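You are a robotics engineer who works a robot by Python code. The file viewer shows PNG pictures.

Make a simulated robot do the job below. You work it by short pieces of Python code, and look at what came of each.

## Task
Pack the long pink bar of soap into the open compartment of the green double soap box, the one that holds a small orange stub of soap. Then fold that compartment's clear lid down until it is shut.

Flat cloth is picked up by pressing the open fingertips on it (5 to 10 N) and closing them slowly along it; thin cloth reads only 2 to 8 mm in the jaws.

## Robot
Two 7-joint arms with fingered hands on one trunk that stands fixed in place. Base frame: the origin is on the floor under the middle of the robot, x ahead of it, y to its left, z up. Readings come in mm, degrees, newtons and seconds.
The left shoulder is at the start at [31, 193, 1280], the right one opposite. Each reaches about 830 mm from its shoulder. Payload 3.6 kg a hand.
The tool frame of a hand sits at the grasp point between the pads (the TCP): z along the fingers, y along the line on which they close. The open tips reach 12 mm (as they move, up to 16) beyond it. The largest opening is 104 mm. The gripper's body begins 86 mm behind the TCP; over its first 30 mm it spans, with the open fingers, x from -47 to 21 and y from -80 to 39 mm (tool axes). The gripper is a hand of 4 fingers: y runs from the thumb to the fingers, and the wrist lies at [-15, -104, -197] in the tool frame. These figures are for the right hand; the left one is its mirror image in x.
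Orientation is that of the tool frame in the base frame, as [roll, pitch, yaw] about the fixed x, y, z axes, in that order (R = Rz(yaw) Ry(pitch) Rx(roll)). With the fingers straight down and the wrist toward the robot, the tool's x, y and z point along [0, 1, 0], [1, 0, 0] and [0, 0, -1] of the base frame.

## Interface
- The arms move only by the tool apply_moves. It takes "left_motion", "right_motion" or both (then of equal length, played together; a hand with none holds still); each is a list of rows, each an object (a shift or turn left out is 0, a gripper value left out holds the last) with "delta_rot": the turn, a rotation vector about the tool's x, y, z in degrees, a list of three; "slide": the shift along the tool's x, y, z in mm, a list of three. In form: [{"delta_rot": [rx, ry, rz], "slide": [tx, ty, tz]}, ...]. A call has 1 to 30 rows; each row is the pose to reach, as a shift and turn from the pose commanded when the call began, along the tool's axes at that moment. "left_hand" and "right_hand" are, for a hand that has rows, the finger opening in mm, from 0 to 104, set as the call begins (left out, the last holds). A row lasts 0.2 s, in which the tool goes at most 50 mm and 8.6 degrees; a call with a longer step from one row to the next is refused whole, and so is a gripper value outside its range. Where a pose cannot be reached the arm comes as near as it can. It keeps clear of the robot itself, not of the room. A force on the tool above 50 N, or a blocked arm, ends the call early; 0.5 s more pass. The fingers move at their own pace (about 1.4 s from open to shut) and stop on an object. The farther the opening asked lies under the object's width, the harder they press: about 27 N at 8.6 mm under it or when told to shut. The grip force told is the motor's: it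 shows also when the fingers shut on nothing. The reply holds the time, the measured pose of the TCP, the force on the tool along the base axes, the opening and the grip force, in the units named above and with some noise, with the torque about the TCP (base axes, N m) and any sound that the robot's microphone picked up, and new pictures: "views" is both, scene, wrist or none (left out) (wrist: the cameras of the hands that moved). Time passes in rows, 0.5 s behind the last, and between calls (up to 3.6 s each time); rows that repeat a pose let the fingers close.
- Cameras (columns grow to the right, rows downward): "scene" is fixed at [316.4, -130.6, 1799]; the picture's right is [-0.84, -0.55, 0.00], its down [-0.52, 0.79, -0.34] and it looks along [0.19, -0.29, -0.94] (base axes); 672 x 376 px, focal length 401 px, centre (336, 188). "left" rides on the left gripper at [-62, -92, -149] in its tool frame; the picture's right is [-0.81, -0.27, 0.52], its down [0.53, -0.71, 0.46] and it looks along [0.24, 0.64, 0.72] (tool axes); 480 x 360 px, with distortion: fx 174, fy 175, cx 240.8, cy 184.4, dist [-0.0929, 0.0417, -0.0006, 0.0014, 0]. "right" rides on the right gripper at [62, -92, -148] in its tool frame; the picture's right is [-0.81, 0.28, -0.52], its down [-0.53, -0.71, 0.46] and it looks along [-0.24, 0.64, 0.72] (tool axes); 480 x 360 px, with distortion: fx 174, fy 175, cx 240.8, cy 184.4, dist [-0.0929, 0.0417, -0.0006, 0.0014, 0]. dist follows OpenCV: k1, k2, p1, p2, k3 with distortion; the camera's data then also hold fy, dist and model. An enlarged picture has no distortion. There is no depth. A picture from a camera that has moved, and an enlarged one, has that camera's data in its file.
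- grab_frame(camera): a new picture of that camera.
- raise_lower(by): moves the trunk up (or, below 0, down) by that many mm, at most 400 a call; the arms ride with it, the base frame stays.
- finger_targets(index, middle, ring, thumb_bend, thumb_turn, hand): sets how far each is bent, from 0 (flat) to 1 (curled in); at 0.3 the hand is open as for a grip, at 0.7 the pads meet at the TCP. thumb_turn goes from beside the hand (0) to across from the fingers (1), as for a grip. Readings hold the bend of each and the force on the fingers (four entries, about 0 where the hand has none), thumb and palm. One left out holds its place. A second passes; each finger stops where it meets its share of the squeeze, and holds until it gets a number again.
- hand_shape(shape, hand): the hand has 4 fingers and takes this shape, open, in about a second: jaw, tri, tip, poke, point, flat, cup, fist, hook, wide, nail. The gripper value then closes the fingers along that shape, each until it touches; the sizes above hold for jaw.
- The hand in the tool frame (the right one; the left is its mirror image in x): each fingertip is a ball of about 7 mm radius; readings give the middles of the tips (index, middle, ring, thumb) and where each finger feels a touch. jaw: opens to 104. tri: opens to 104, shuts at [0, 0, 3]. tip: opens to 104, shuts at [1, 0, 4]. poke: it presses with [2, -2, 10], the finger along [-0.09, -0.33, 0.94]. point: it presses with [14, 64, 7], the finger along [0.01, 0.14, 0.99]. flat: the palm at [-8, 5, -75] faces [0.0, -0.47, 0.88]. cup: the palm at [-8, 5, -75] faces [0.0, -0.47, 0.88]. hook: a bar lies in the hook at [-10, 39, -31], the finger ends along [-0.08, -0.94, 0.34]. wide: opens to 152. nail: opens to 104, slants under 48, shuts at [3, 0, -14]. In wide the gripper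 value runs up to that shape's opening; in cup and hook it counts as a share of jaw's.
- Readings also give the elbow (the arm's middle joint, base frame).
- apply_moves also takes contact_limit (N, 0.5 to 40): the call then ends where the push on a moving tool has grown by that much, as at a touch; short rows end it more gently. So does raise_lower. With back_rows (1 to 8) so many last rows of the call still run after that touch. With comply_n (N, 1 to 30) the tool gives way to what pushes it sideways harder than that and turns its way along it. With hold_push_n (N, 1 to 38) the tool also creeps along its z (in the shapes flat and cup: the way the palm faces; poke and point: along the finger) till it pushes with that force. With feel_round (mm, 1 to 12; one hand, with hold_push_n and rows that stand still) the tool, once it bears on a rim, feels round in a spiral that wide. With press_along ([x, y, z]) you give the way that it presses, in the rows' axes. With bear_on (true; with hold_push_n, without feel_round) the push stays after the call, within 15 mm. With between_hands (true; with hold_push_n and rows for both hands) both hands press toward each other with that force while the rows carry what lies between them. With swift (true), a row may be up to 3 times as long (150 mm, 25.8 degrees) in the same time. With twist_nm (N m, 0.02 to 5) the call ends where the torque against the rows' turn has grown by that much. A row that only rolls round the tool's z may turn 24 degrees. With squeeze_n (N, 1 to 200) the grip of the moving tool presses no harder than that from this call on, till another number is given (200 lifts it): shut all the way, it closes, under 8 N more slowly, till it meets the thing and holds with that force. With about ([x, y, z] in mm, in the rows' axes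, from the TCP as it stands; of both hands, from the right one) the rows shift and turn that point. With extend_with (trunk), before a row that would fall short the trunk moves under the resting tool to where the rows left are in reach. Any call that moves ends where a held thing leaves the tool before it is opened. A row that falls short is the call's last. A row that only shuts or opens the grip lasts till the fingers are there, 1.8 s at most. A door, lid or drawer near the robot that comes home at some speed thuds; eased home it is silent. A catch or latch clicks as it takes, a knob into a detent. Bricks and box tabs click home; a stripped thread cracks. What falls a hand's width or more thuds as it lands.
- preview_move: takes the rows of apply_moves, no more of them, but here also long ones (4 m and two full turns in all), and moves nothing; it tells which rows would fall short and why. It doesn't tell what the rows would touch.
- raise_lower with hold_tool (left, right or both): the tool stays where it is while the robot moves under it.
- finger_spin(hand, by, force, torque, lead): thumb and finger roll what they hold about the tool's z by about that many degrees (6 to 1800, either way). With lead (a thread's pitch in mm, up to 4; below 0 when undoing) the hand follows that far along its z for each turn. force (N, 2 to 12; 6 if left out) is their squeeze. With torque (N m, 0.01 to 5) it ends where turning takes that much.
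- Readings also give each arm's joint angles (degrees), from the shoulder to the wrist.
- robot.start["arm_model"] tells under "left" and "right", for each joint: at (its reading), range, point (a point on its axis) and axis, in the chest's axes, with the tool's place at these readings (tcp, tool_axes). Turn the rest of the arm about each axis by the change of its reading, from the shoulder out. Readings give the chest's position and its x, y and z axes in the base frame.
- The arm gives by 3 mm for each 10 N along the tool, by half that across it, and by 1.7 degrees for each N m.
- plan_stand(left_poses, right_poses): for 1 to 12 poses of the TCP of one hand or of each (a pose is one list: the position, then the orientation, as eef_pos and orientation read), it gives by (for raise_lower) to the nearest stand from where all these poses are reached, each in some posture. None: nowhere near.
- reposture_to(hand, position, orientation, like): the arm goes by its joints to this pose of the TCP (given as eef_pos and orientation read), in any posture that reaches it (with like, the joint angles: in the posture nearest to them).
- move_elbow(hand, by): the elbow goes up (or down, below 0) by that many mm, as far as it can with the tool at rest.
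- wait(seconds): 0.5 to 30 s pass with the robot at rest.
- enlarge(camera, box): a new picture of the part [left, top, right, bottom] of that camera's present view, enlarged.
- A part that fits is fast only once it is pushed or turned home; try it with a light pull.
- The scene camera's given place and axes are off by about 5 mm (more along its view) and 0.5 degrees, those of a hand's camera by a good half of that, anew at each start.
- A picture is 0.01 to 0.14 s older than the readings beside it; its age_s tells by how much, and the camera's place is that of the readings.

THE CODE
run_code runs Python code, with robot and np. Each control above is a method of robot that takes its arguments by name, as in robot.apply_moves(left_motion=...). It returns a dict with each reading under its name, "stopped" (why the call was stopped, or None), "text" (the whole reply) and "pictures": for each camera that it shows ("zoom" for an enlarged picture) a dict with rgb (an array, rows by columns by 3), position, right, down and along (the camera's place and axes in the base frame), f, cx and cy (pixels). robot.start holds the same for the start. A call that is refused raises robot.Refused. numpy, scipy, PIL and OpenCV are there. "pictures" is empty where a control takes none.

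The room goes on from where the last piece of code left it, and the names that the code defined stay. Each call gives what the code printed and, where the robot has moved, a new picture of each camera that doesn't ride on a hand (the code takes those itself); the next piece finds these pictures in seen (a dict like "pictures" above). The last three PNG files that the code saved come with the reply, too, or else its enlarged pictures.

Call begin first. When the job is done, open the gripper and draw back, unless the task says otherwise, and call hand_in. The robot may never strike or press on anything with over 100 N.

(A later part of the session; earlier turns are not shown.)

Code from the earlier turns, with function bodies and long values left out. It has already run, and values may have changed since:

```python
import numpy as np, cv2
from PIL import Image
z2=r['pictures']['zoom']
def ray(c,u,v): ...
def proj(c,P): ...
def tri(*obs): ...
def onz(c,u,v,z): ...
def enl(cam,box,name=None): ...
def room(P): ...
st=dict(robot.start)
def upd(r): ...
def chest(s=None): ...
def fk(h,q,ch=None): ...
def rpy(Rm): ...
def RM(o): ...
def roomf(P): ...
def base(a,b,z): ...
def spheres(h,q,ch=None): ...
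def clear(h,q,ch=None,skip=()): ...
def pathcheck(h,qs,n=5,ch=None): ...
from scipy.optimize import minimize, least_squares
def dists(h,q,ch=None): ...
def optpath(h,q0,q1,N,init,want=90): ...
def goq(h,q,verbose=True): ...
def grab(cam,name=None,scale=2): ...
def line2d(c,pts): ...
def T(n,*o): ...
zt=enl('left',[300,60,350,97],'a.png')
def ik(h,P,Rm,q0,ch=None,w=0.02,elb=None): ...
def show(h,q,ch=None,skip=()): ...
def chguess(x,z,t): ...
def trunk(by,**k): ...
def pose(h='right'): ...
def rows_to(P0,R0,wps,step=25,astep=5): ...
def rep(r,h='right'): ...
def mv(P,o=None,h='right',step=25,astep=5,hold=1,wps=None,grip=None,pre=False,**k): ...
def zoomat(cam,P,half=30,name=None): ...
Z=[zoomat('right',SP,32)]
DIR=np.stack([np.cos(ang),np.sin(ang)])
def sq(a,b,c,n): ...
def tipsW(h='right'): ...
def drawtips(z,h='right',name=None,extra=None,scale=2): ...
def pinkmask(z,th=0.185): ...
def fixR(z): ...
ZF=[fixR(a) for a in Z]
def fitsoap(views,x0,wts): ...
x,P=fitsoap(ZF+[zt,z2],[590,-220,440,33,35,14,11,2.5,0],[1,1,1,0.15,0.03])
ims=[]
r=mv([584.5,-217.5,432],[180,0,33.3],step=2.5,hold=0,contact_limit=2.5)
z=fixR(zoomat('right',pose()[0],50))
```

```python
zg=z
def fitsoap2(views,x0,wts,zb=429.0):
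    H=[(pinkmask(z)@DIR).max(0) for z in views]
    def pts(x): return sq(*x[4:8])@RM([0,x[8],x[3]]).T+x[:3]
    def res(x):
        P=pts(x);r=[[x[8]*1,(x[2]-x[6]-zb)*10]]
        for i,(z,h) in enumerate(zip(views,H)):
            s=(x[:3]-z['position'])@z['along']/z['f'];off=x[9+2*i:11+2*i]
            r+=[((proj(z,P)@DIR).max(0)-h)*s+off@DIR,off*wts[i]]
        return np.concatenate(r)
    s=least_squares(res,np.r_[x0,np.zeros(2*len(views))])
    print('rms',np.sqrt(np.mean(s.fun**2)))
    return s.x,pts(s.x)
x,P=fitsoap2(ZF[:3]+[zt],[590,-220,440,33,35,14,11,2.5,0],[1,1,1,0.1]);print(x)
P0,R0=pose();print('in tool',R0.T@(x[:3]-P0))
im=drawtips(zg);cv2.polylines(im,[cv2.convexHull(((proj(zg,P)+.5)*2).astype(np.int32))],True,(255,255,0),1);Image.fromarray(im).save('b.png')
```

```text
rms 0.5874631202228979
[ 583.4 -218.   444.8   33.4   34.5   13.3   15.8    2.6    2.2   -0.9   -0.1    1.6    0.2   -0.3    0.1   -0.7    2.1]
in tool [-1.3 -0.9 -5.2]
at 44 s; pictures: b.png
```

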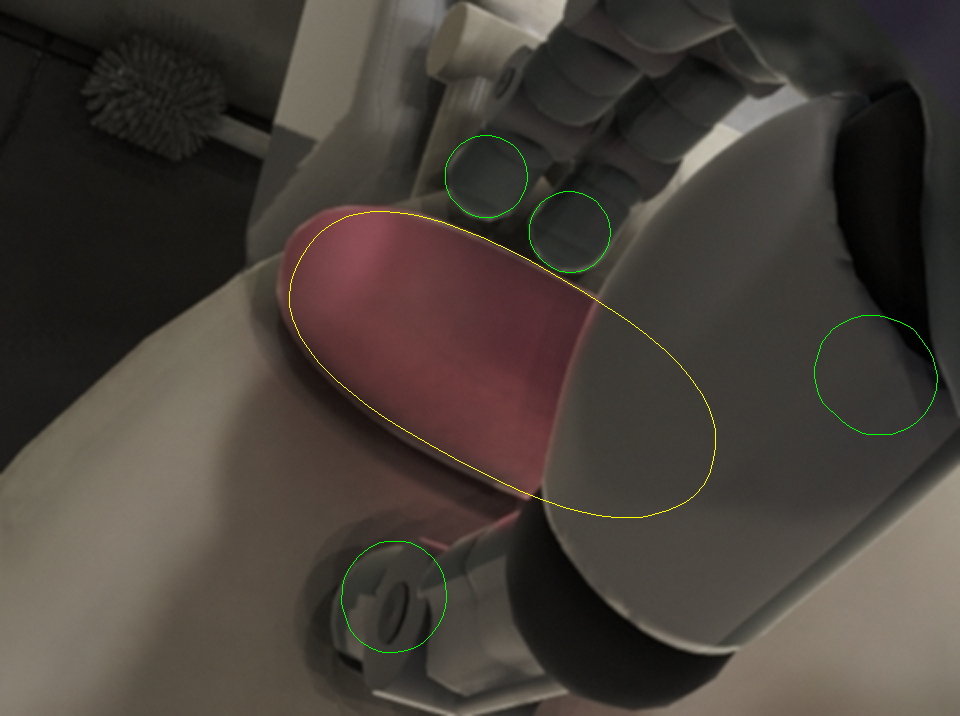

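```python
r=mv([585,-218,443],[180,0,33.3],step=2,hold=1)
r=upd(robot.apply_moves(right_motion=[{}]*12,right_hand=0,squeeze_n=7));rep(r);print(r['right_fingertips'],r.get('right_touch'))
z=fixR(zoomat('right',pose()[0],50));drawtips(z,name='a.png')
```

```text
t 44.5 stop: None pos [583.4, -219.7, 442.5] [257.2 567.9 442.5] [-180.0, 0.1, 33.2] F [-0.6, -0.7, 0.4] open 55.4 gf 0.0 ff [0.1, 0.0, 0.0, 0.0, 0.1, 0.1] {}
t 48.3 stop: None pos [583.5, -219.7, 442.5] [257.2 567.9 442.5] [179.9, 0.1, 33.2] F [1.2, 0.0, -0.2] open 21.7 gf 6.8 ff [2.4, 4.3, 0.0, 0.1, 6.6, 0.0] {}
[[8.1, 17.0, 3.0], [-8.9, 14.5, 4.4], [-24.9, -5.6, -64.4], [1.9, -20.3, 3.1]] [[8.4, 11.4, 2.5], [-9.1, 9.9, 3.5], None, [-0.9, -14.4, 3.1]]
at 48 s; pictures: scene, a.png
```

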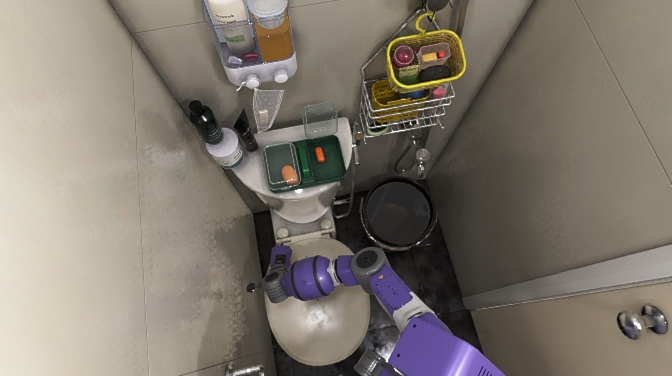

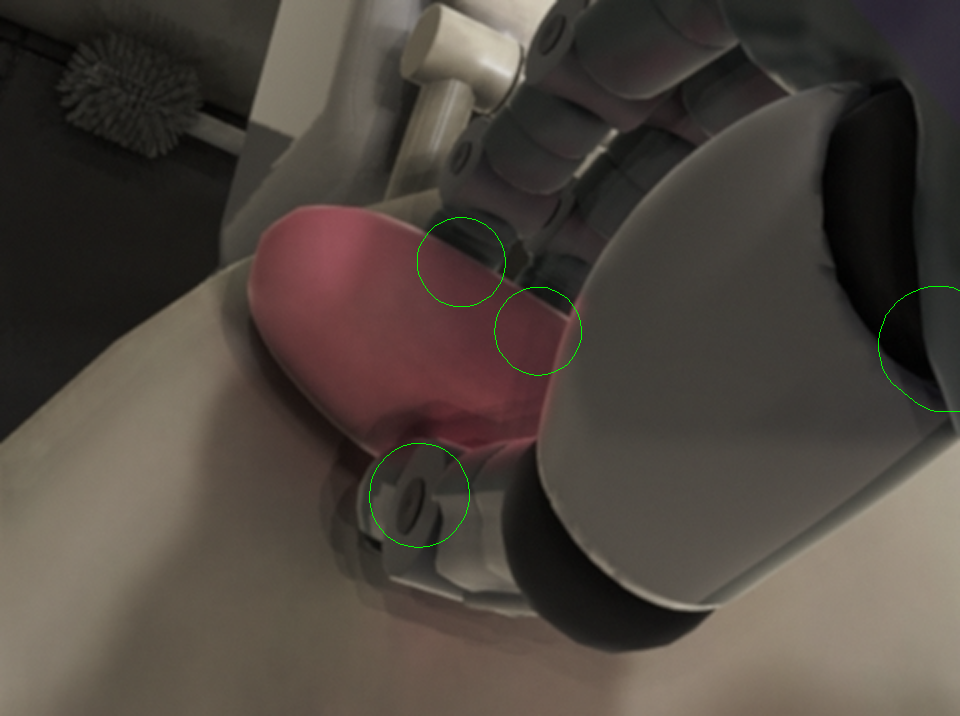

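```python
P0,R0=pose()
r=mv(P0+[0,0,22],step=5,hold=1);print(r['right_fingertips'],r.get('right_touch'))
za=fixR(zoomat('right',pose()[0],50))
r=mv(base(190,510,475),[180,0,42],step=12,astep=3,hold=1);print(r['right_fingertips'],r.get('right_touch'))
r=upd(robot.wait(seconds=3));rep(r);print(r['right_fingertips'],r.get('right_touch'))
zb=fixR(zoomat('right',pose()[0],50))
Image.fromarray(np.hstack([drawtips(za),drawtips(zb)])).save('a.png')
show('right',st['right_joint angles'],None,('toilet',))
```

```text
t 49.6 stop: None pos [584.5, -217.8, 464.5] [259.3 567.3 464.5] [179.9, 0.1, 33.2] F [1.5, 0.3, -0.7] open 20.4 gf 7.4 ff [2.3, 4.3, 0.0, 0.0, 6.4, 0.0] {}
[[8.1, 17.0, 3.0], [-8.9, 14.5, 4.4], [-25.0, -3.9, -64.5], [0.2, -20.1, 3.1]] [[9.3, 10.7, 3.0], [-8.8, 9.5, 4.2], None, [-0.4, -15.4, 3.0]]
t 51.9 stop: None pos [496.4, -227.7, 476.0] [190. 512. 476.] [-179.8, 0.0, 41.8] F [-0.3, -0.4, -0.4] open 20.4 gf 7.4 ff [2.2, 4.2, 0.0, 0.0, 6.5, 0.0] {}
[[8.1, 17.0, 3.0], [-8.9, 14.5, 4.4], [-25.0, -3.9, -64.5], [0.2, -20.1, 3.1]] [[8.5, 11.0, 3.5], [-9.4, 9.3, 3.9], None, [-0.9, -15.0, 3.5]]
t 54.9 stop: None pos [496.4, -227.5, 475.9] [190.1 511.9 475.9] [-179.7, 0.0, 41.8] F [1.0, 0.1, -0.5] open 20.4 gf 6.3 ff [2.1, 4.7, 0.0, 0.0, 6.8, 0.0] {}
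[[8.1, 17.0, 3.0], [-8.9, 14.5, 4.4], [-25.0, -3.9, -64.5], [0.2, -20.1, 3.1]] [[7.4, 10.2, 2.1], [-8.7, 10.4, 4.1], None, [-1.2, -14.5, 3.0]]
[ 75.  43. -76. 101.  12. -88. 113.] elb [-88. 455. 771.] wr [181. 407. 675.] tcp [190. 511. 477.] [(64, 'cistern', 'fing'), (113, 'Lwall', 'cam'), (133, 'holder', 'fore')] self 215
at 55 s; pictures: scene, a.png
```

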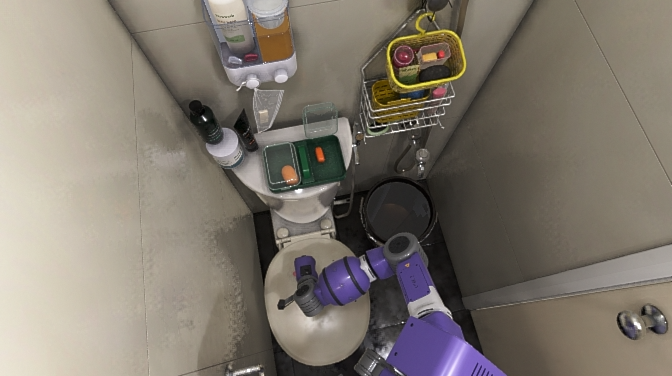

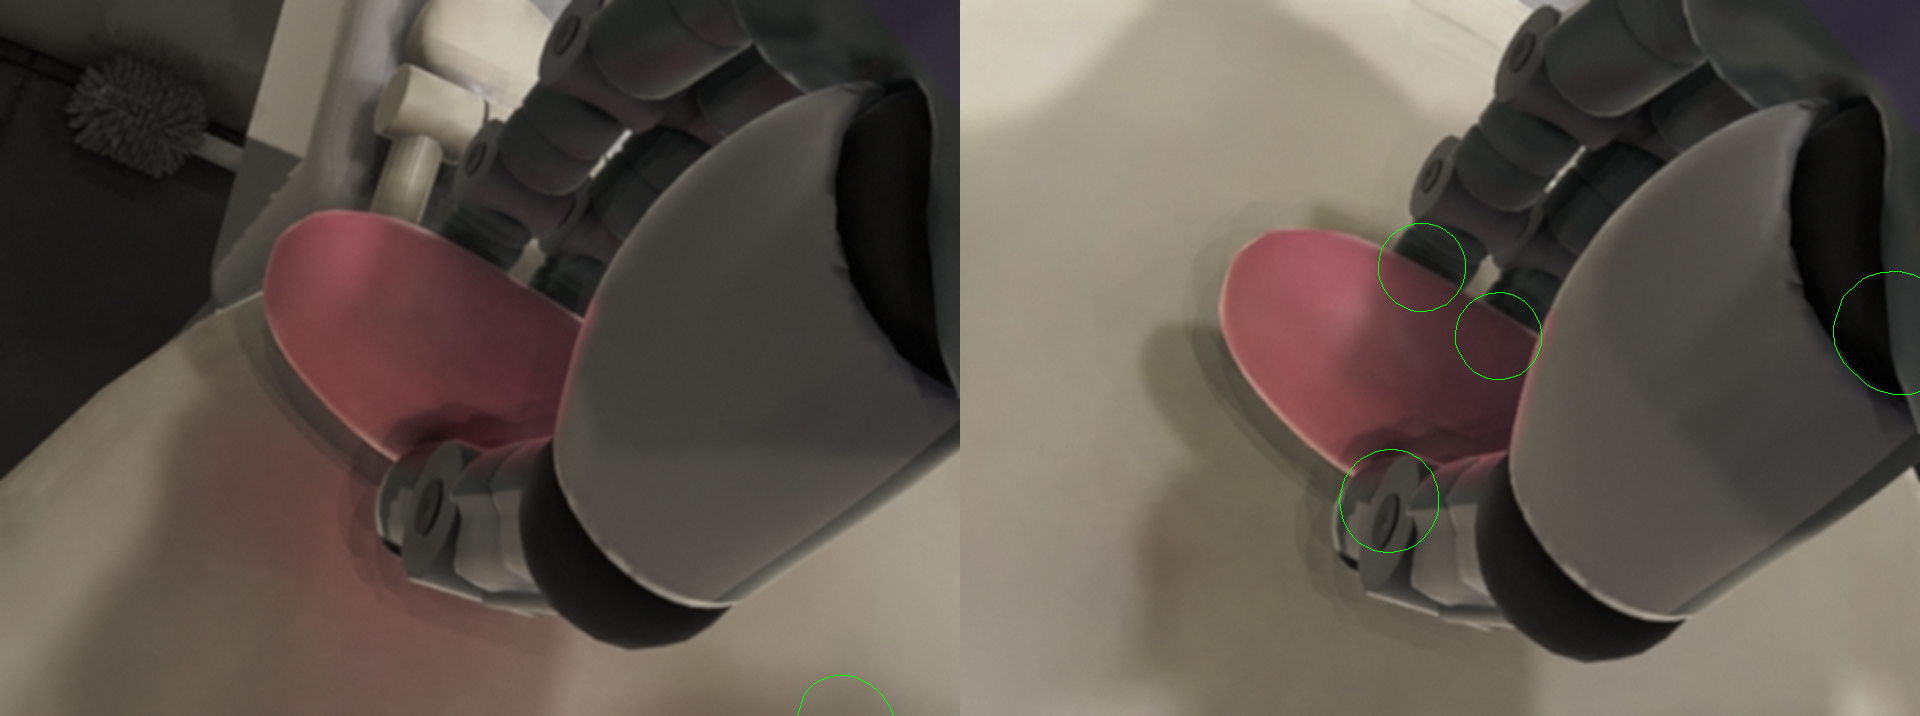

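```python
for nm,ch in (('-100',chguess(54,1174,28.4)),('-200',chguess(70,1079,34.4))):
  for yaw in (45,85,120):
    for ez in (1250,1100,1000):
        q,e=ik('right',base(60,730,805),RM([180,0,yaw]),[90,40,-70,80,20,-80,100],ch=ch,elb=ez);print(nm,yaw,round(e,1),end=' ');show('right',q,ch,('cistern',))
```

```text
-100 45 0.3 [ 133.   58. -145.   84.   54.  -42.   99.] elb [-137.  495. 1186.] wr [  45.  626. 1003.] tcp [ 60. 730. 805.] [(72, 'rack', 'fing'), (76, 'bag', 'fing'), (90, 'Bwall', 'fing')] self 226
-100 45 0.0 [ 91.  67. -83.  84.  42. -59.  80.] elb [-184.  477. 1099.] wr [  45.  626. 1002.] tcp [ 60. 730. 805.] [(72, 'rack', 'fing'), (76, 'bag', 'fing'), (90, 'Bwall', 'fing')] self 241
-100 45 0.0 [ 56.  53. -25.  84.  26. -72.  59.] elb [-176.  439. 1001.] wr [  45.  626. 1002.] tcp [ 60. 730. 805.] [(72, 'rack', 'fing'), (76, 'bag', 'fing'), (90, 'Bwall', 'fing')] self 225
-100 85 0.4 [ 132.   64. -145.   78.   87.  -15.   27.] elb [-172.  488. 1178.] wr [ -18.  659. 1003.] tcp [ 60. 730. 805.] [(49, 'bag', 'fing'), (65, 'basket', 'fore'), (68, 'rack', 'palm')] self 234
-100 85 0.0 [ 84.  71. -75.  78.  72. -35.  18.] elb [-211.  467. 1100.] wr [ -19.  660. 1002.] tcp [ 60. 730. 805.] [(49, 'bag', 'fing'), (65, 'basket', 'fore'), (68, 'rack', 'palm')] self 243
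-100 85 0.0 [ 50.  55. -13.  78.  54. -57.   3.] elb [-196.  431. 1001.] wr [ -19.  660. 1002.] tcp [ 60. 730. 805.] [(49, 'bag', 'fing'), (65, 'basket', 'fore'), (68, 'rack', 'palm')] self 225
-100 120 1.5 [ 122.   61. -136.   58.  162.  -36.  -75.] elb [-152.  493. 1153.] wr [ -43.  715. 1004.] tcp [ 60. 729. 806.] [(6, 'basket', 'fore'), (40, 'rack', 'wrist'), (42, 'bag', 'fing')] self 233
-100 120 0.1 [ 90.  65. -79.  57. 121. -46. -57.] elb [-178.  478. 1096.] wr [ -45.  717. 1002.] tcp [ 60. 730. 805.] [(4, 'basket', 'fore'), (38, 'rack', 'wrist'), (42, 'bag', 'fing')] self 240
-100 120 0.0 [ 61.  48.  -6.  57.  72. -71. -54.] elb [-148.  447. 1001.] wr [ -45.  717. 1002.] tcp [ 60. 730. 805.] [(4, 'basket', 'fore'), (38, 'rack', 'wrist'), (42, 'bag', 'fing')] self 223
-200 45 0.8 [ 156.   66. -145.   95.   60.  -55.   87.] elb [-179.  488. 1122.] wr [  46.  626. 1003.] tcp [ 60. 730. 805.] [(72, 'rack', 'fing'), (75, 'bag', 'fing'), (90, 'Bwall', 'fing')] self 228
-200 45 0.0 [ 146.   71. -130.   95.   57.  -60.   83.] elb [-191.  487. 1097.] wr [  45.  626. 1002.] tcp [ 60. 730. 805.] [(72, 'rack', 'fing'), (76, 'bag', 'fing'), (90, 'Bwall', 'fing')] self 234
-200 45 0.0 [ 84.  71. -50.  95.  44. -76.  68.] elb [-203.  476. 1001.] wr [  45.  626. 1002.] tcp [ 60. 730. 805.] [(72, 'rack', 'fing'), (76, 'bag', 'fing'), (90, 'Bwall', 'fing')] self 243
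-200 85 1.1 [ 158.   74. -145.   88.   86.  -33.   23.] elb [-215.  475. 1104.] wr [ -17.  661. 1003.] tcp [ 61. 730. 805.] [(49, 'bag', 'fing'), (65, 'basket', 'fore'), (68, 'rack', 'palm')] self 236
-200 85 0.0 [ 154.   76. -139.   89.   84.  -35.   22.] elb [-220.  474. 1096.] wr [ -18.  660. 1002.] tcp [ 60. 730. 805.] [(49, 'bag', 'fing'), (65, 'basket', 'fore'), (68, 'rack', 'palm')] self 238
-200 85 0.0 [ 70.  74. -35.  89.  68. -56.  15.] elb [-230.  462. 1001.] wr [ -19.  660. 1002.] tcp [ 60. 730. 805.] [(49, 'bag', 'fing'), (65, 'basket', 'fore'), (68, 'rack', 'palm')] self 244
-200 120 0.7 [ 152.   68. -145.   70.  144.  -41.  -58.] elb [-186.  488. 1107.] wr [ -44.  717. 1003.] tcp [ 60. 730. 805.] [(4, 'basket', 'fore'), (38, 'rack', 'wrist'), (42, 'bag', 'fing')] self 232
-200 120 0.1 [ 146.   71. -134.   70.  136.  -43.  -54.] elb [-194.  486. 1092.] wr [ -45.  717. 1002.] tcp [ 60. 730. 805.] [(4, 'basket', 'fore'), (38, 'rack', 'wrist'), (42, 'bag', 'fing')] self 235
-200 120 0.0 [ 82.  70. -42.  70.  99. -63. -42.] elb [-203.  475.  999.] wr [ -45.  717. 1002.] tcp [ 60. 730. 805.] [(4, 'basket', 'fore'), (38, 'rack', 'wrist'), (42, 'bag', 'fing')] self 243
at 55 s; pictures: none, as the robot has not moved
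```

```python
r=mv(base(110,505,540),[180,0,50],step=15,astep=3,hold=1);show('right',st['right_joint angles'])
r=trunk(100);rep(r)
if not r['stopped']:
    r=trunk(100);rep(r)
grab('right','a.png');
```

```text
t 56.6 stop: None pos [434.2, -279.4, 540.6] [109.5 504.6 540.6] [179.9, 0.1, 50.2] F [0.4, -0.1, -1.1] open 18.7 gf 7.1 ff [2.0, 4.5, 0.0, 0.0, 6.5, 0.0] {}
[ 73.  63. -76. 124.  12. -86. 110.] elb [-178.  471.  836.] wr [ 86. 402. 738.] tcp [110. 505. 541.] [(69, 'cistern', 'fing'), (118, 'toilet', 'thumb'), (165, 'holder', 'cam')] self 237
None chest [70.9, -0.2, 1079.4] tilt 34.4 [-297.0, 239.0] F [0.0, -0.5, 0.6] [-0.6, 0.0, -1.3]
[-29.  18.   2. 106.  -1.   7.  -1.] elb [  89. -321.  909.] wr [ 207. -195.  676.] tcp [291. -81. 503.] [(137, 'sink', 'fing'), (148, 'Lwall', 'fing'), (207, 'holder', 'fing')] self 74
[ 37.  47. -32. 121.   3. -88.  83.] elb [-203.  375.  844.] wr [ 85. 401. 834.] tcp [108. 503. 637.] [(71, 'cistern', 'fing'), (163, 'holder', 'cam'), (165, 'Rwall', 'fore')] self 198
[432.2, -281.1, 636.8] [179.8, 0.2, 50.2] [147.7, 261.9, 503.0]
t 58.4 stop: None pos [432.2, -281.1, 636.8] [106.8 504.4 636.8] [179.8, 0.2, 50.2] F [-0.6, 0.0, -1.3] open 18.7 gf 7.1 ff [2.0, 4.5, 0.0, 0.0, 6.5, 0.0] {}
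None chest [54.0, -0.3, 1174.1] tilt 28.4 [-397.0, 139.0] F [-0.3, -0.2, 0.0] [0.2, -0.2, -0.2]
[-34.  19.   2. 107.  -1.   4.  -0.] elb [  84. -332. 1001.] wr [ 207. -195.  777.] tcp [290. -81. 604.] [(138, 'sink', 'fing'), (148, 'Lwall', 'fing'), (152, 'holder', 'fing')] self 81
[ 24.  23. -10. 118.  -9. -88.  56.] elb [-167.  273.  874.] wr [ 85. 402. 935.] tcp [109. 505. 738.] [(70, 'cistern', 'fing'), (188, 'bottles', 'fing'), (195, 'holder', 'cam')] self 123
[434.5, -279.4, 738.1] [179.9, 0.2, 50.2] [146.7, 262.8, 603.8]
t 60.2 stop: None pos [434.5, -279.4, 738.1] [109.7 504.8 738.1] [179.9, 0.2, 50.2] F [0.2, -0.2, -0.2] open 18.7 gf 7.1 ff [2.0, 4.4, 0.1, 0.1, 6.5, 0.0] {}
at 60 s; pictures: scene, a.png
```

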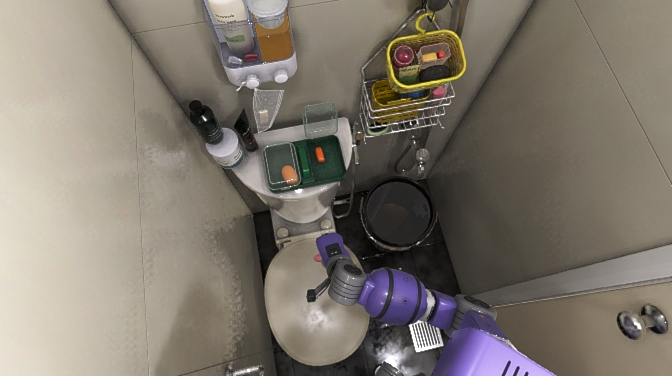

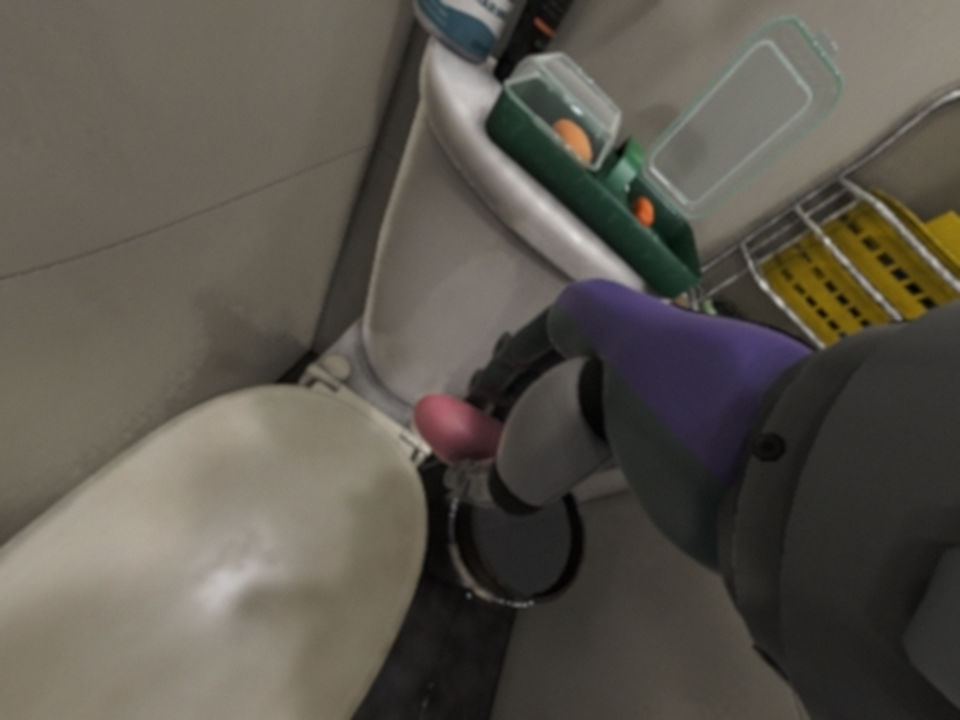

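```python
print(st['right_fingertips'],st.get('right_touch'))
zc=fixR(zoomat('right',pose()[0],50))
Image.fromarray(np.hstack([cv2.resize(zb['rgb'],None,fx=2,fy=2),drawtips(zc)])).save('a.png')
zb1=fixR(zoomat('right',base(70,760,850),70));Image.fromarray(zb1['rgb']).resize((1440,1080),Image.LANCZOS).save('b.png')
zs4=zoomat('scene',pose()[0],35,'c.png')
```

```text
[[8.6, 15.4, 3.3], [-9.0, 14.1, 4.6], [-25.0, -3.9, -64.5], [1.0, -19.5, 3.1]] [[9.2, 10.5, 4.1], [-8.5, 9.2, 4.3], None, [-0.3, -15.5, 3.4]]
at 60 s; pictures: a.png, b.png, c.png
```

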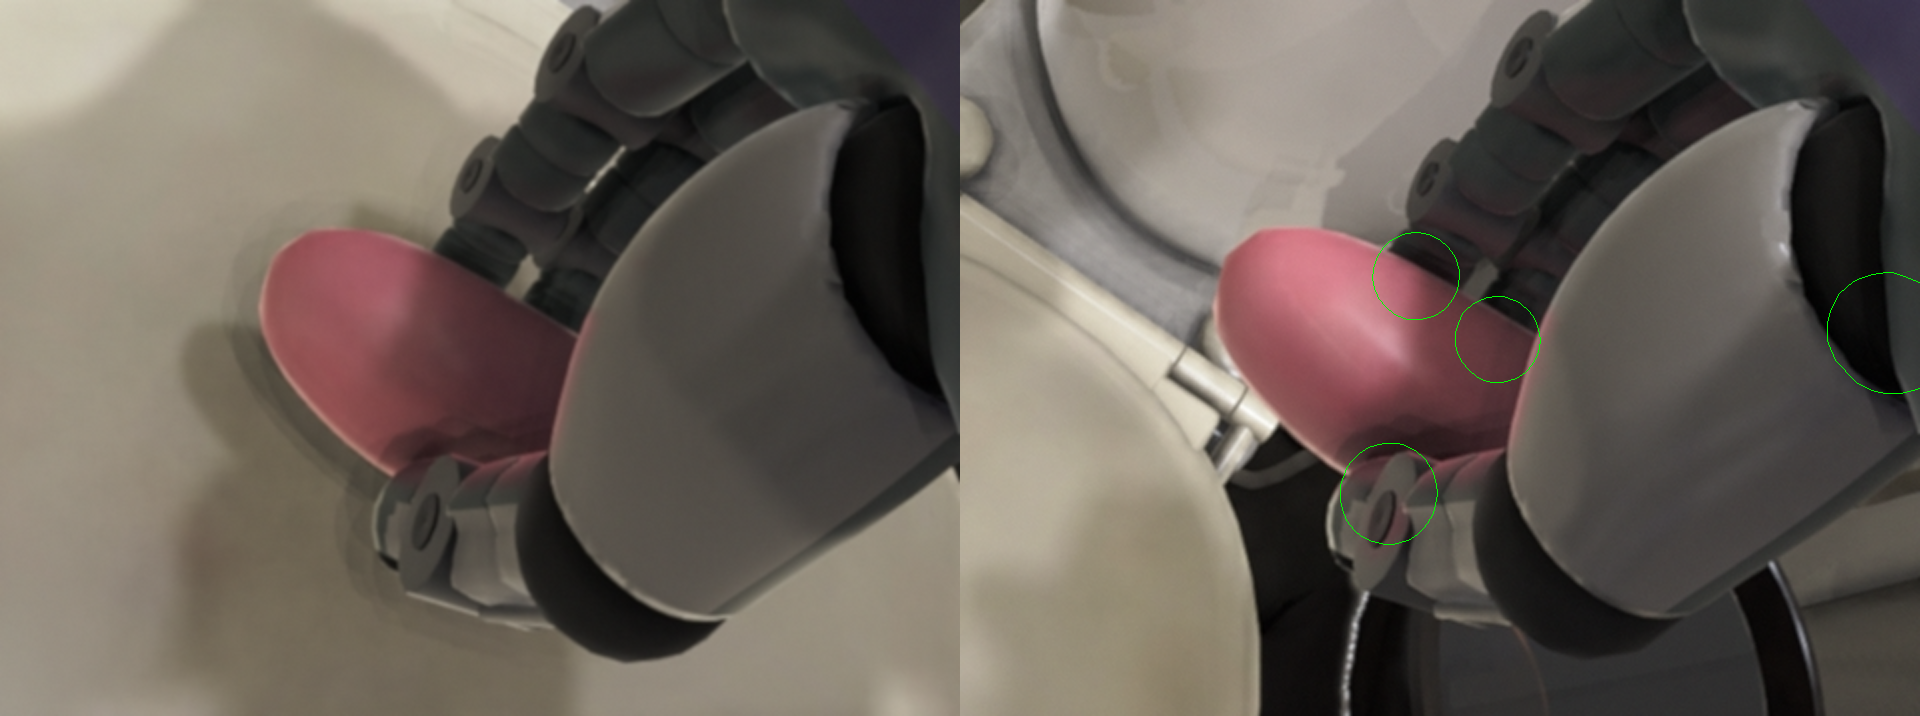

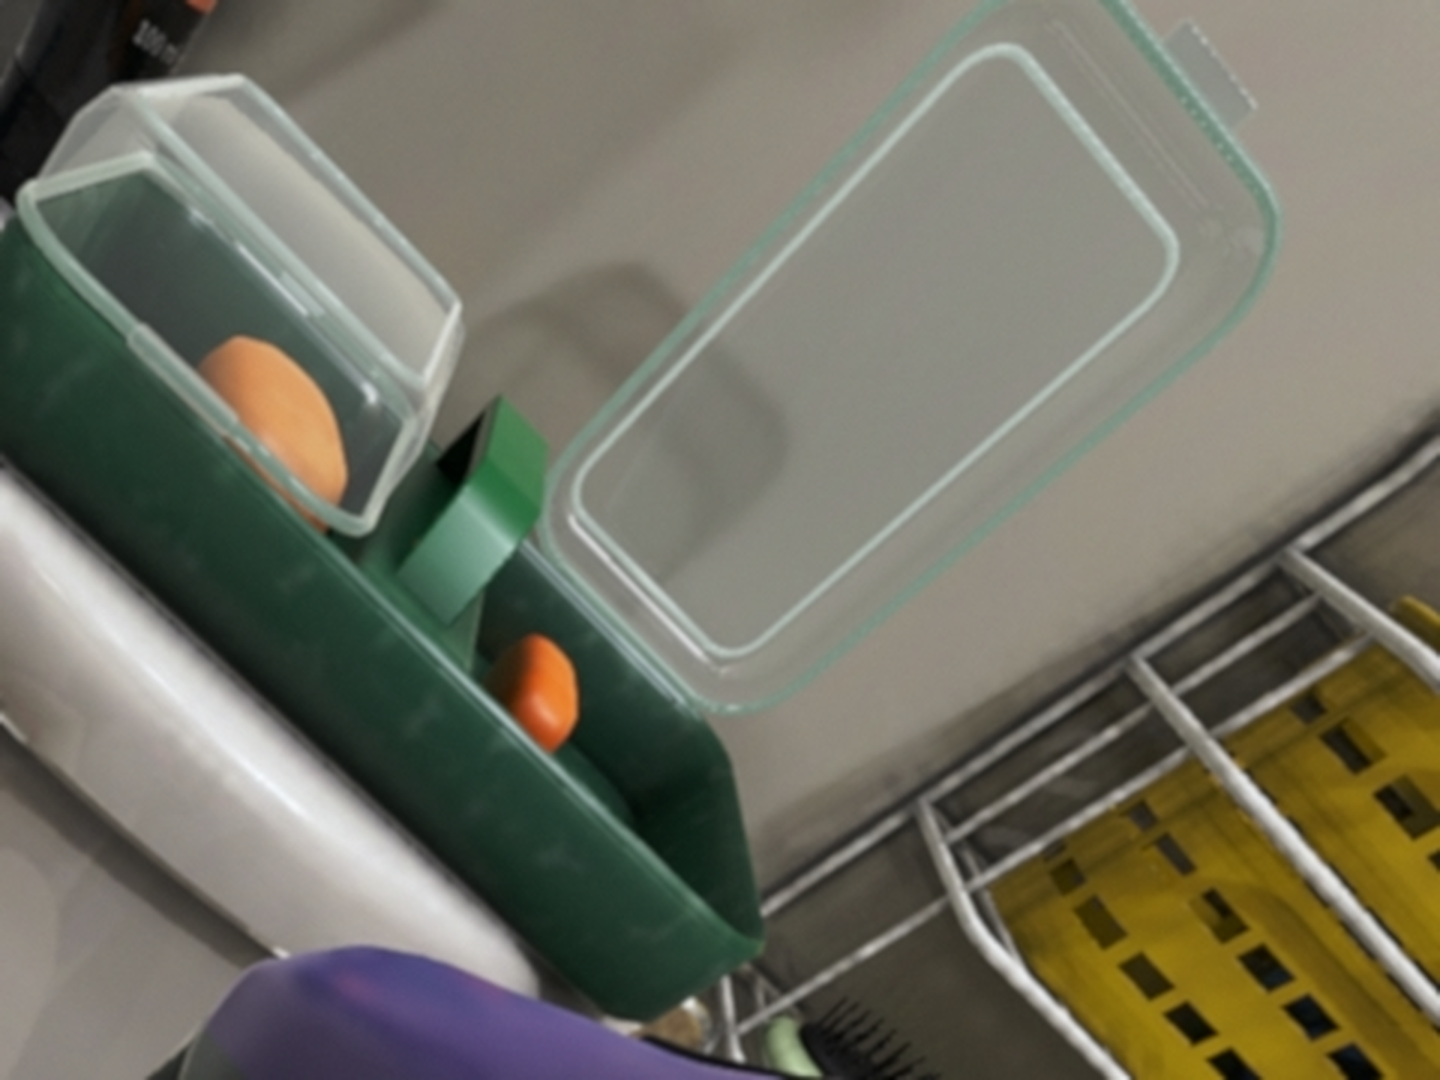

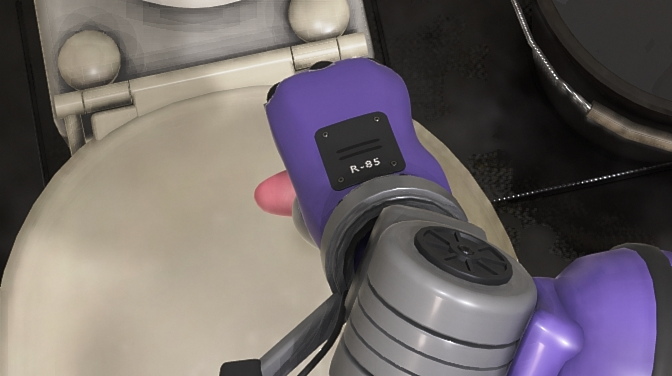

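```python
qr=np.array(st['right_joint angles'])
qa,e=ik('right',base(50,520,880),RM([180,0,55]),[50,60,-30,125,30,-80,70],elb=1080);show('right',qa)
pathcheck('right',[qr,qa],5)
print(mv(base(50,520,880),[180,0,55],pre=True))
r=mv(base(70,520,860),[180,0,55],step=15,astep=3);show('right',st['right_joint angles'])
zb2=fixR(zoomat('right',base(70,750,820),60));Image.fromarray(zb2['rgb']).resize((1440,1080),Image.LANCZOS).save('b.png')
```

```text
[ 34.  76. -20. 138.  33. -89.  86.] elb [-272.  424. 1080.] wr [  17.  420. 1077.] tcp [ 50. 520. 880.] [(96, 'Rwall', 'fore'), (127, 'cistern', 'fing'), (210, 'bottles', 'fing')] self 224
[ 26.  36. -13. 123.   2. -88.  63.] elb [  90. -372.  908.] wr [ 343. -247.  973.] tcp [ 448. -296.  782.] [(58, 'cistern', 'fing'), (168, 'Rwall', 'fore')]
[ 29.  49. -15. 128.  12. -88.  71.] elb [ 101. -425.  956.] wr [ 336. -265. 1010.] tcp [ 447. -308.  821.] [(74, 'cistern', 'fing'), (139, 'Rwall', 'fore')]
[ 31.  62. -18. 133.  22. -89.  79.] elb [ 107. -466. 1014.] wr [ 325. -277. 1045.] tcp [ 431. -319.  853.] [(100, 'cistern', 'fing'), (115, 'Rwall', 'fore')]
[ 34.  76. -20. 138.  33. -89.  86.] elb [ 107. -493. 1080.] wr [ 309. -285. 1077.] tcp [ 403. -332.  880.] [(96, 'Rwall', 'fore'), (127, 'cistern', 'fing')]

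every row is in reach
right fingertips at the last pose, as now bent (base frame): [[420.0, -334.0, 877.0], [409.0, -347.0, 877.0], [384.0, -351.0, 946.0], [386.0, -320.0, 878.0]]
t 62.3 stop: None pos [415.1, -318.5, 861.0] [ 68.3 518.7 861. ] [-179.8, -0.2, 55.0] F [0.3, -0.6, 0.7] open 18.7 gf 6.9 ff [2.7, 3.8, 0.0, 0.0, 6.4, 0.0] {}
[  28.   31.    4.  135.    9. -105.   45.] elb [-183.  319.  898.] wr [  35.  420. 1059.] tcp [ 68. 520. 861.] [(111, 'cistern', 'fing'), (185, 'Rwall', 'fore'), (197, 'bottles', 'fing')] self 158
at 62 s; pictures: scene, b.png
```

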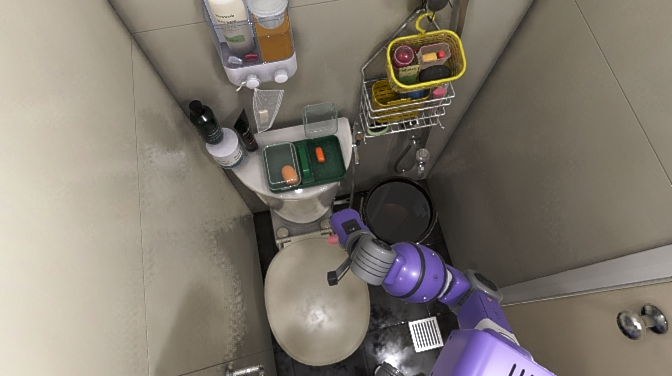

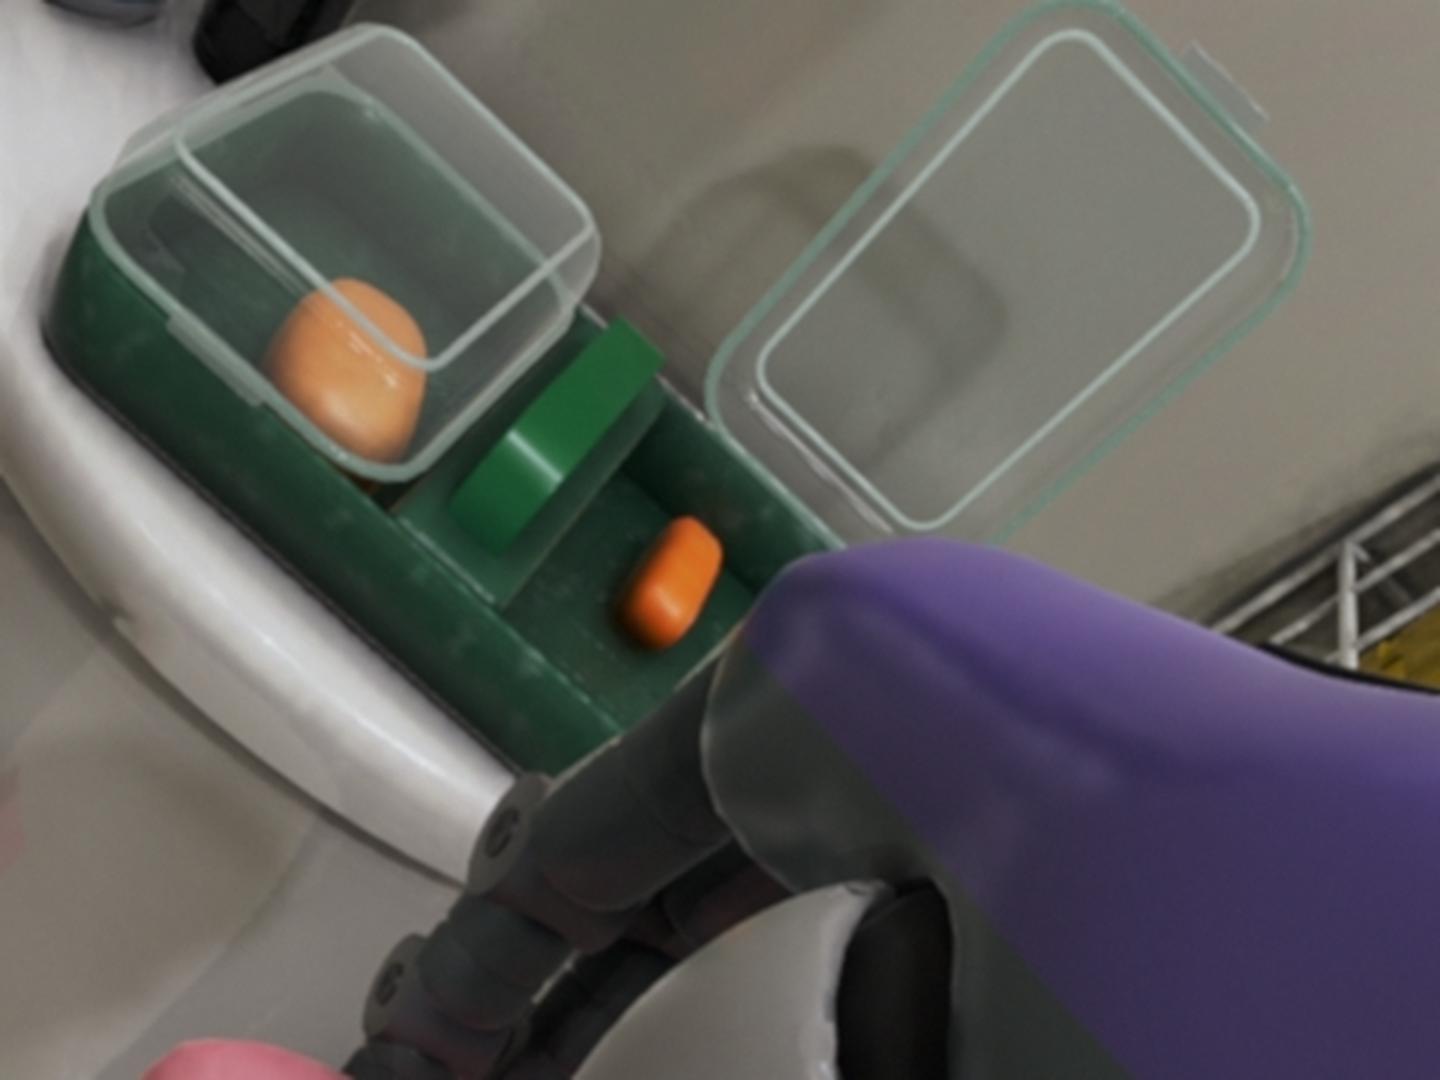

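```python
r=mv(base(25,660,880),[180,0,50],step=15,astep=3);show('right',st['right_joint angles'])
r=mv(base(5,720,880),[180,0,45],step=12,astep=3,hold=2);show('right',st['right_joint angles'])
zb3=fixR(zoomat('right',base(70,750,815),70));Image.fromarray(zb3['rgb']).resize((1440,1080),Image.LANCZOS).save('b.png')
grab('right','a.png');
```

```text
t 64.7 stop: None pos [486.0, -449.4, 880.7] [ 25.9 661.4 880.7] [179.7, -0.1, 50.1] F [-0.1, -0.2, -0.9] open 18.1 gf 6.6 ff [2.5, 4.0, 0.0, 0.0, 6.4, 0.0] {}
[ 39.  38.  12. 110.  17. -95.  35.] elb [-174.  379.  934.] wr [   2.  558. 1077.] tcp [ 26. 662. 880.] [(81, 'rack', 'fing'), (100, 'cistern', 'fing'), (103, 'basket', 'palm')] self 193
t 66.4 stop: None pos [512.0, -505.2, 879.9] [  4.8 719.3 879.9] [180.0, 0.2, 44.7] F [-0.4, -0.2, -1.0] open 17.9 gf 6.5 ff [2.4, 3.9, 0.0, 0.0, 6.3, 0.0] {}
[ 46.  40.  12.  96.  16. -90.  34.] elb [-162.  404.  951.] wr [  -9.  615. 1077.] tcp [  5. 719. 880.] [(23, 'rack', 'fing'), (52, 'basket', 'palm'), (100, 'cistern', 'thumb')] self 204
at 66 s; pictures: scene, b.png, a.png
```

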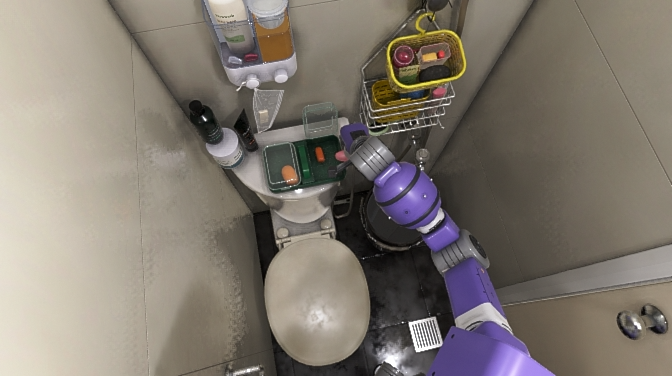

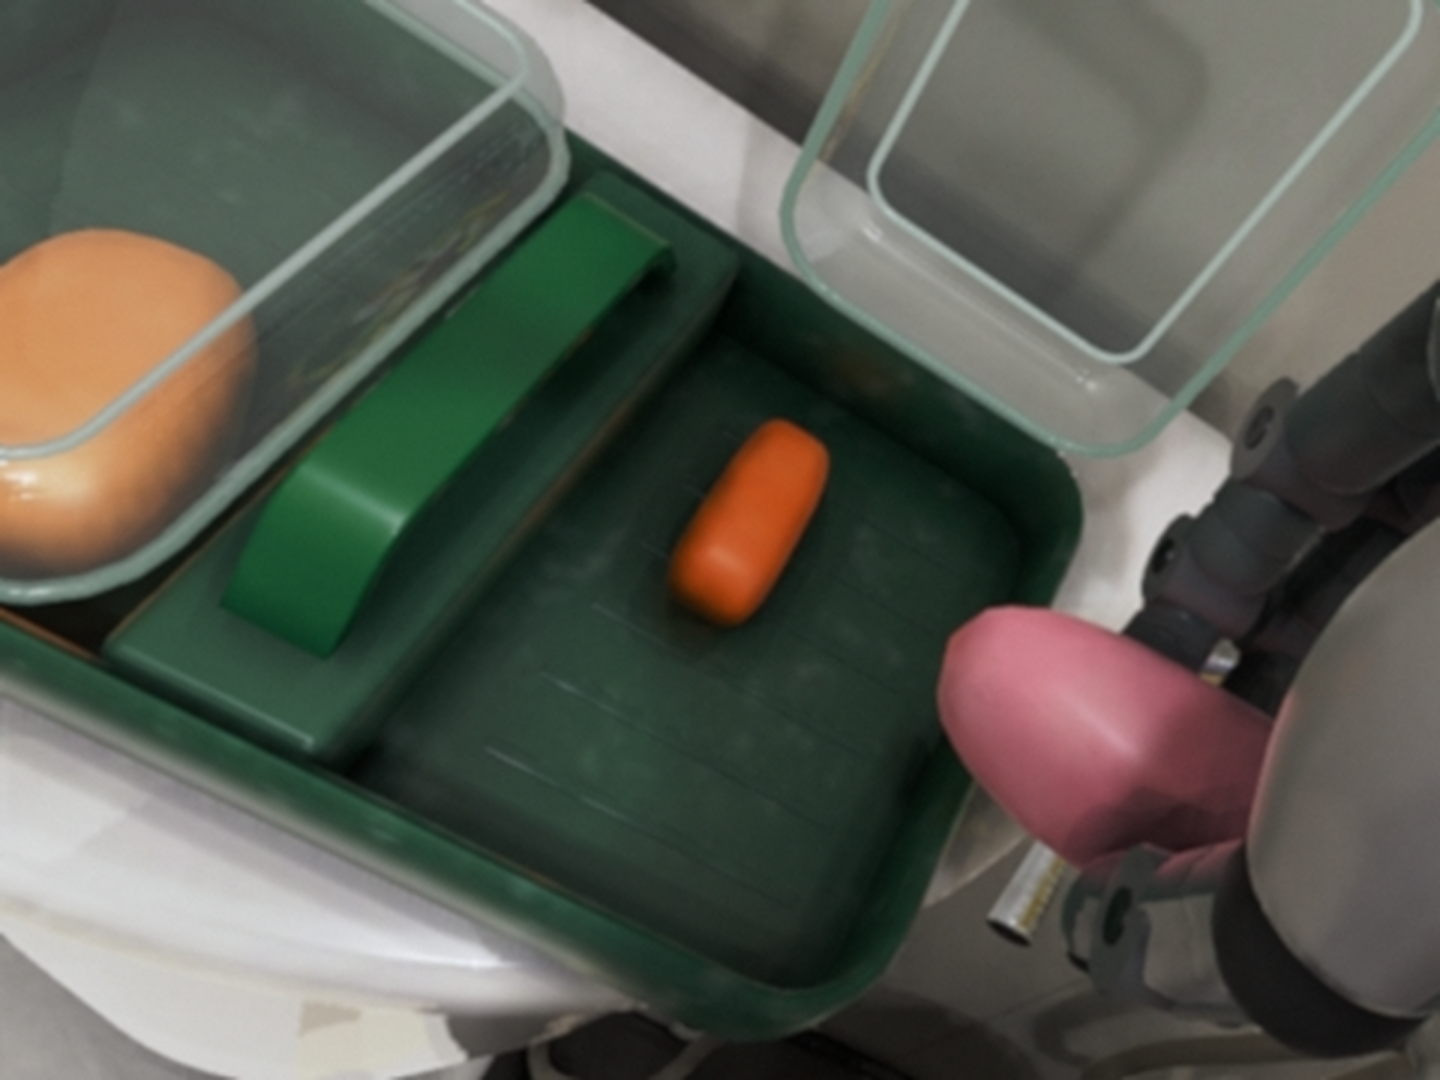

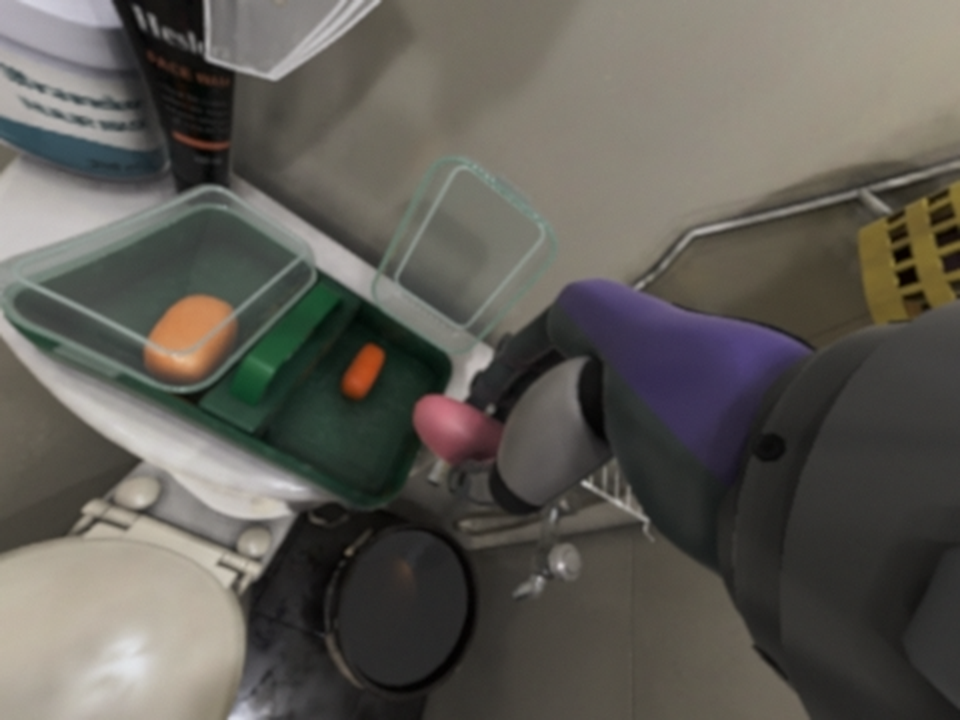

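```python
def px(z,u,v): H,W=z['rgb'].shape[:2];return (z,(u+.5)*W/1440-.5,(v+.5)*H/1080-.5)
def TT(n,*o):
    P,e=tri(*[px(*a) for a in o]);print(n,roomf(P).round(1),e);return roomf(P)
TT('handle foot FR',(zb1,452,622),(zb2,497,551),(zb3,330,657))
TT('handle foot FL',(zb1,395,571),(zb2,452,510),(zb3,222,603))
TT('handle top BL',(zb1,500,397),(zb2,618,317),(zb3,583,192))
TT('handle top BR',(zb1,549,447),(zb2,663,357),(zb3,671,243))
TT('stub',(zb2,672,582),(zb3,750,520))
TT('divider FR',(zb2,500,605),(zb3,315,748))
TT('floor BL corner',(zb2,622,466),(zb3,717,331))
TT('tab R',(zb1,1256,104),(zb2,1266,119))
TT('tab L',(zb1,1188,21),(zb2,1194,44))
TT('lid inner BR',(zb1,730,655),(zb2,925,526),(zb3,1118,360))
TT('lid inner BL',(zb1,578,490),(zb2,762,372),(zb3,874,182))
TT('lid inner TL',(zb1,1005,50),(zb2,1075,33),(zb3,(468*2)*0+0,0)) if False else None
TT('lid inner TR',(zb1,1172,255),(zb2,1255,222),(zb3,1418,10))
def topview(z,zh,a0=-10,a1=250,b0=650,b1=870,s=4):
    A,B=np.meshgrid(np.arange(a1,a0,-1/s),np.arange(b1,b0,-1/s))
    P=np.stack([(A+B)*.7071,(A-B)*.7071,0*A+zh],-1).reshape(-1,3)
    Pc=P-z['position'];w=Pc@z['along']
    u=(Pc@z['right'])/w*z['f']+z['cx'];v=(Pc@z['down'])/w*z.get('fy',z['f'])+z['cy']
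    im=cv2.remap(z['rgb'],u.reshape(A.shape).astype(np.float32),v.reshape(A.shape).astype(np.float32),cv2.INTER_CUBIC)
    im=(255*(im/255.)**0.6).astype(np.uint8)
    for a in range(int(np.ceil(a0/20)*20),a1,20):
        xx=int((a1-a)*s);cv2.line(im,(xx,0),(xx,im.shape[0]),(255,255,0),1);cv2.putText(im,str(a),(xx+2,14),0,0.5,(255,0,0),1)
    for b in range(int(np.ceil(b0/20)*20),b1,20):
        yy=int((b1-b)*s);cv2.line(im,(0,yy),(im.shape[1],yy),(255,255,0),1);cv2.putText(im,str(b),(2,yy-2),0,0.5,(255,0,0),1)
    return im
Image.fromarray(np.hstack([topview(zb3,818,0,150,660,840,5),topview(zb2,818,0,150,660,840,5)])).save('a.png')
```

```text
handle foot FR [112.9 699.  818.2] [1.4, 1.0, 1.0]
handle foot FL [127.6 699.  817.9] [1.7, 1.7, 0.1]
handle top BL [127.8 782.3 836.5] [1.7, 2.4, 1.0]
handle top BR [112.  783.5 836.5] [1.6, 2.5, 1.2]
stub [ 73.8 765.4 800.7] [0.4, 0.4]
divider FR [105.4 687.8 815.3] [0.4, 0.4]
floor BL corner [102.1 807.6 791.2] [0.4, 0.4]
tab R [ 50.5 813.9 948.8] [1.2, 1.2]
tab L [ 72.3 814.1 948.5] [0.9, 0.9]
lid inner BR [ 27.2 833.3 827.9] [1.1, 0.9, 0.4]
lid inner BL [ 90.7 834.2 828.2] [1.3, 2.4, 1.2]
lid inner TR [ 29.4 838.3 931.2] [2.5, 1.2, 2.1]
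at 66 s; pictures: a.png
```

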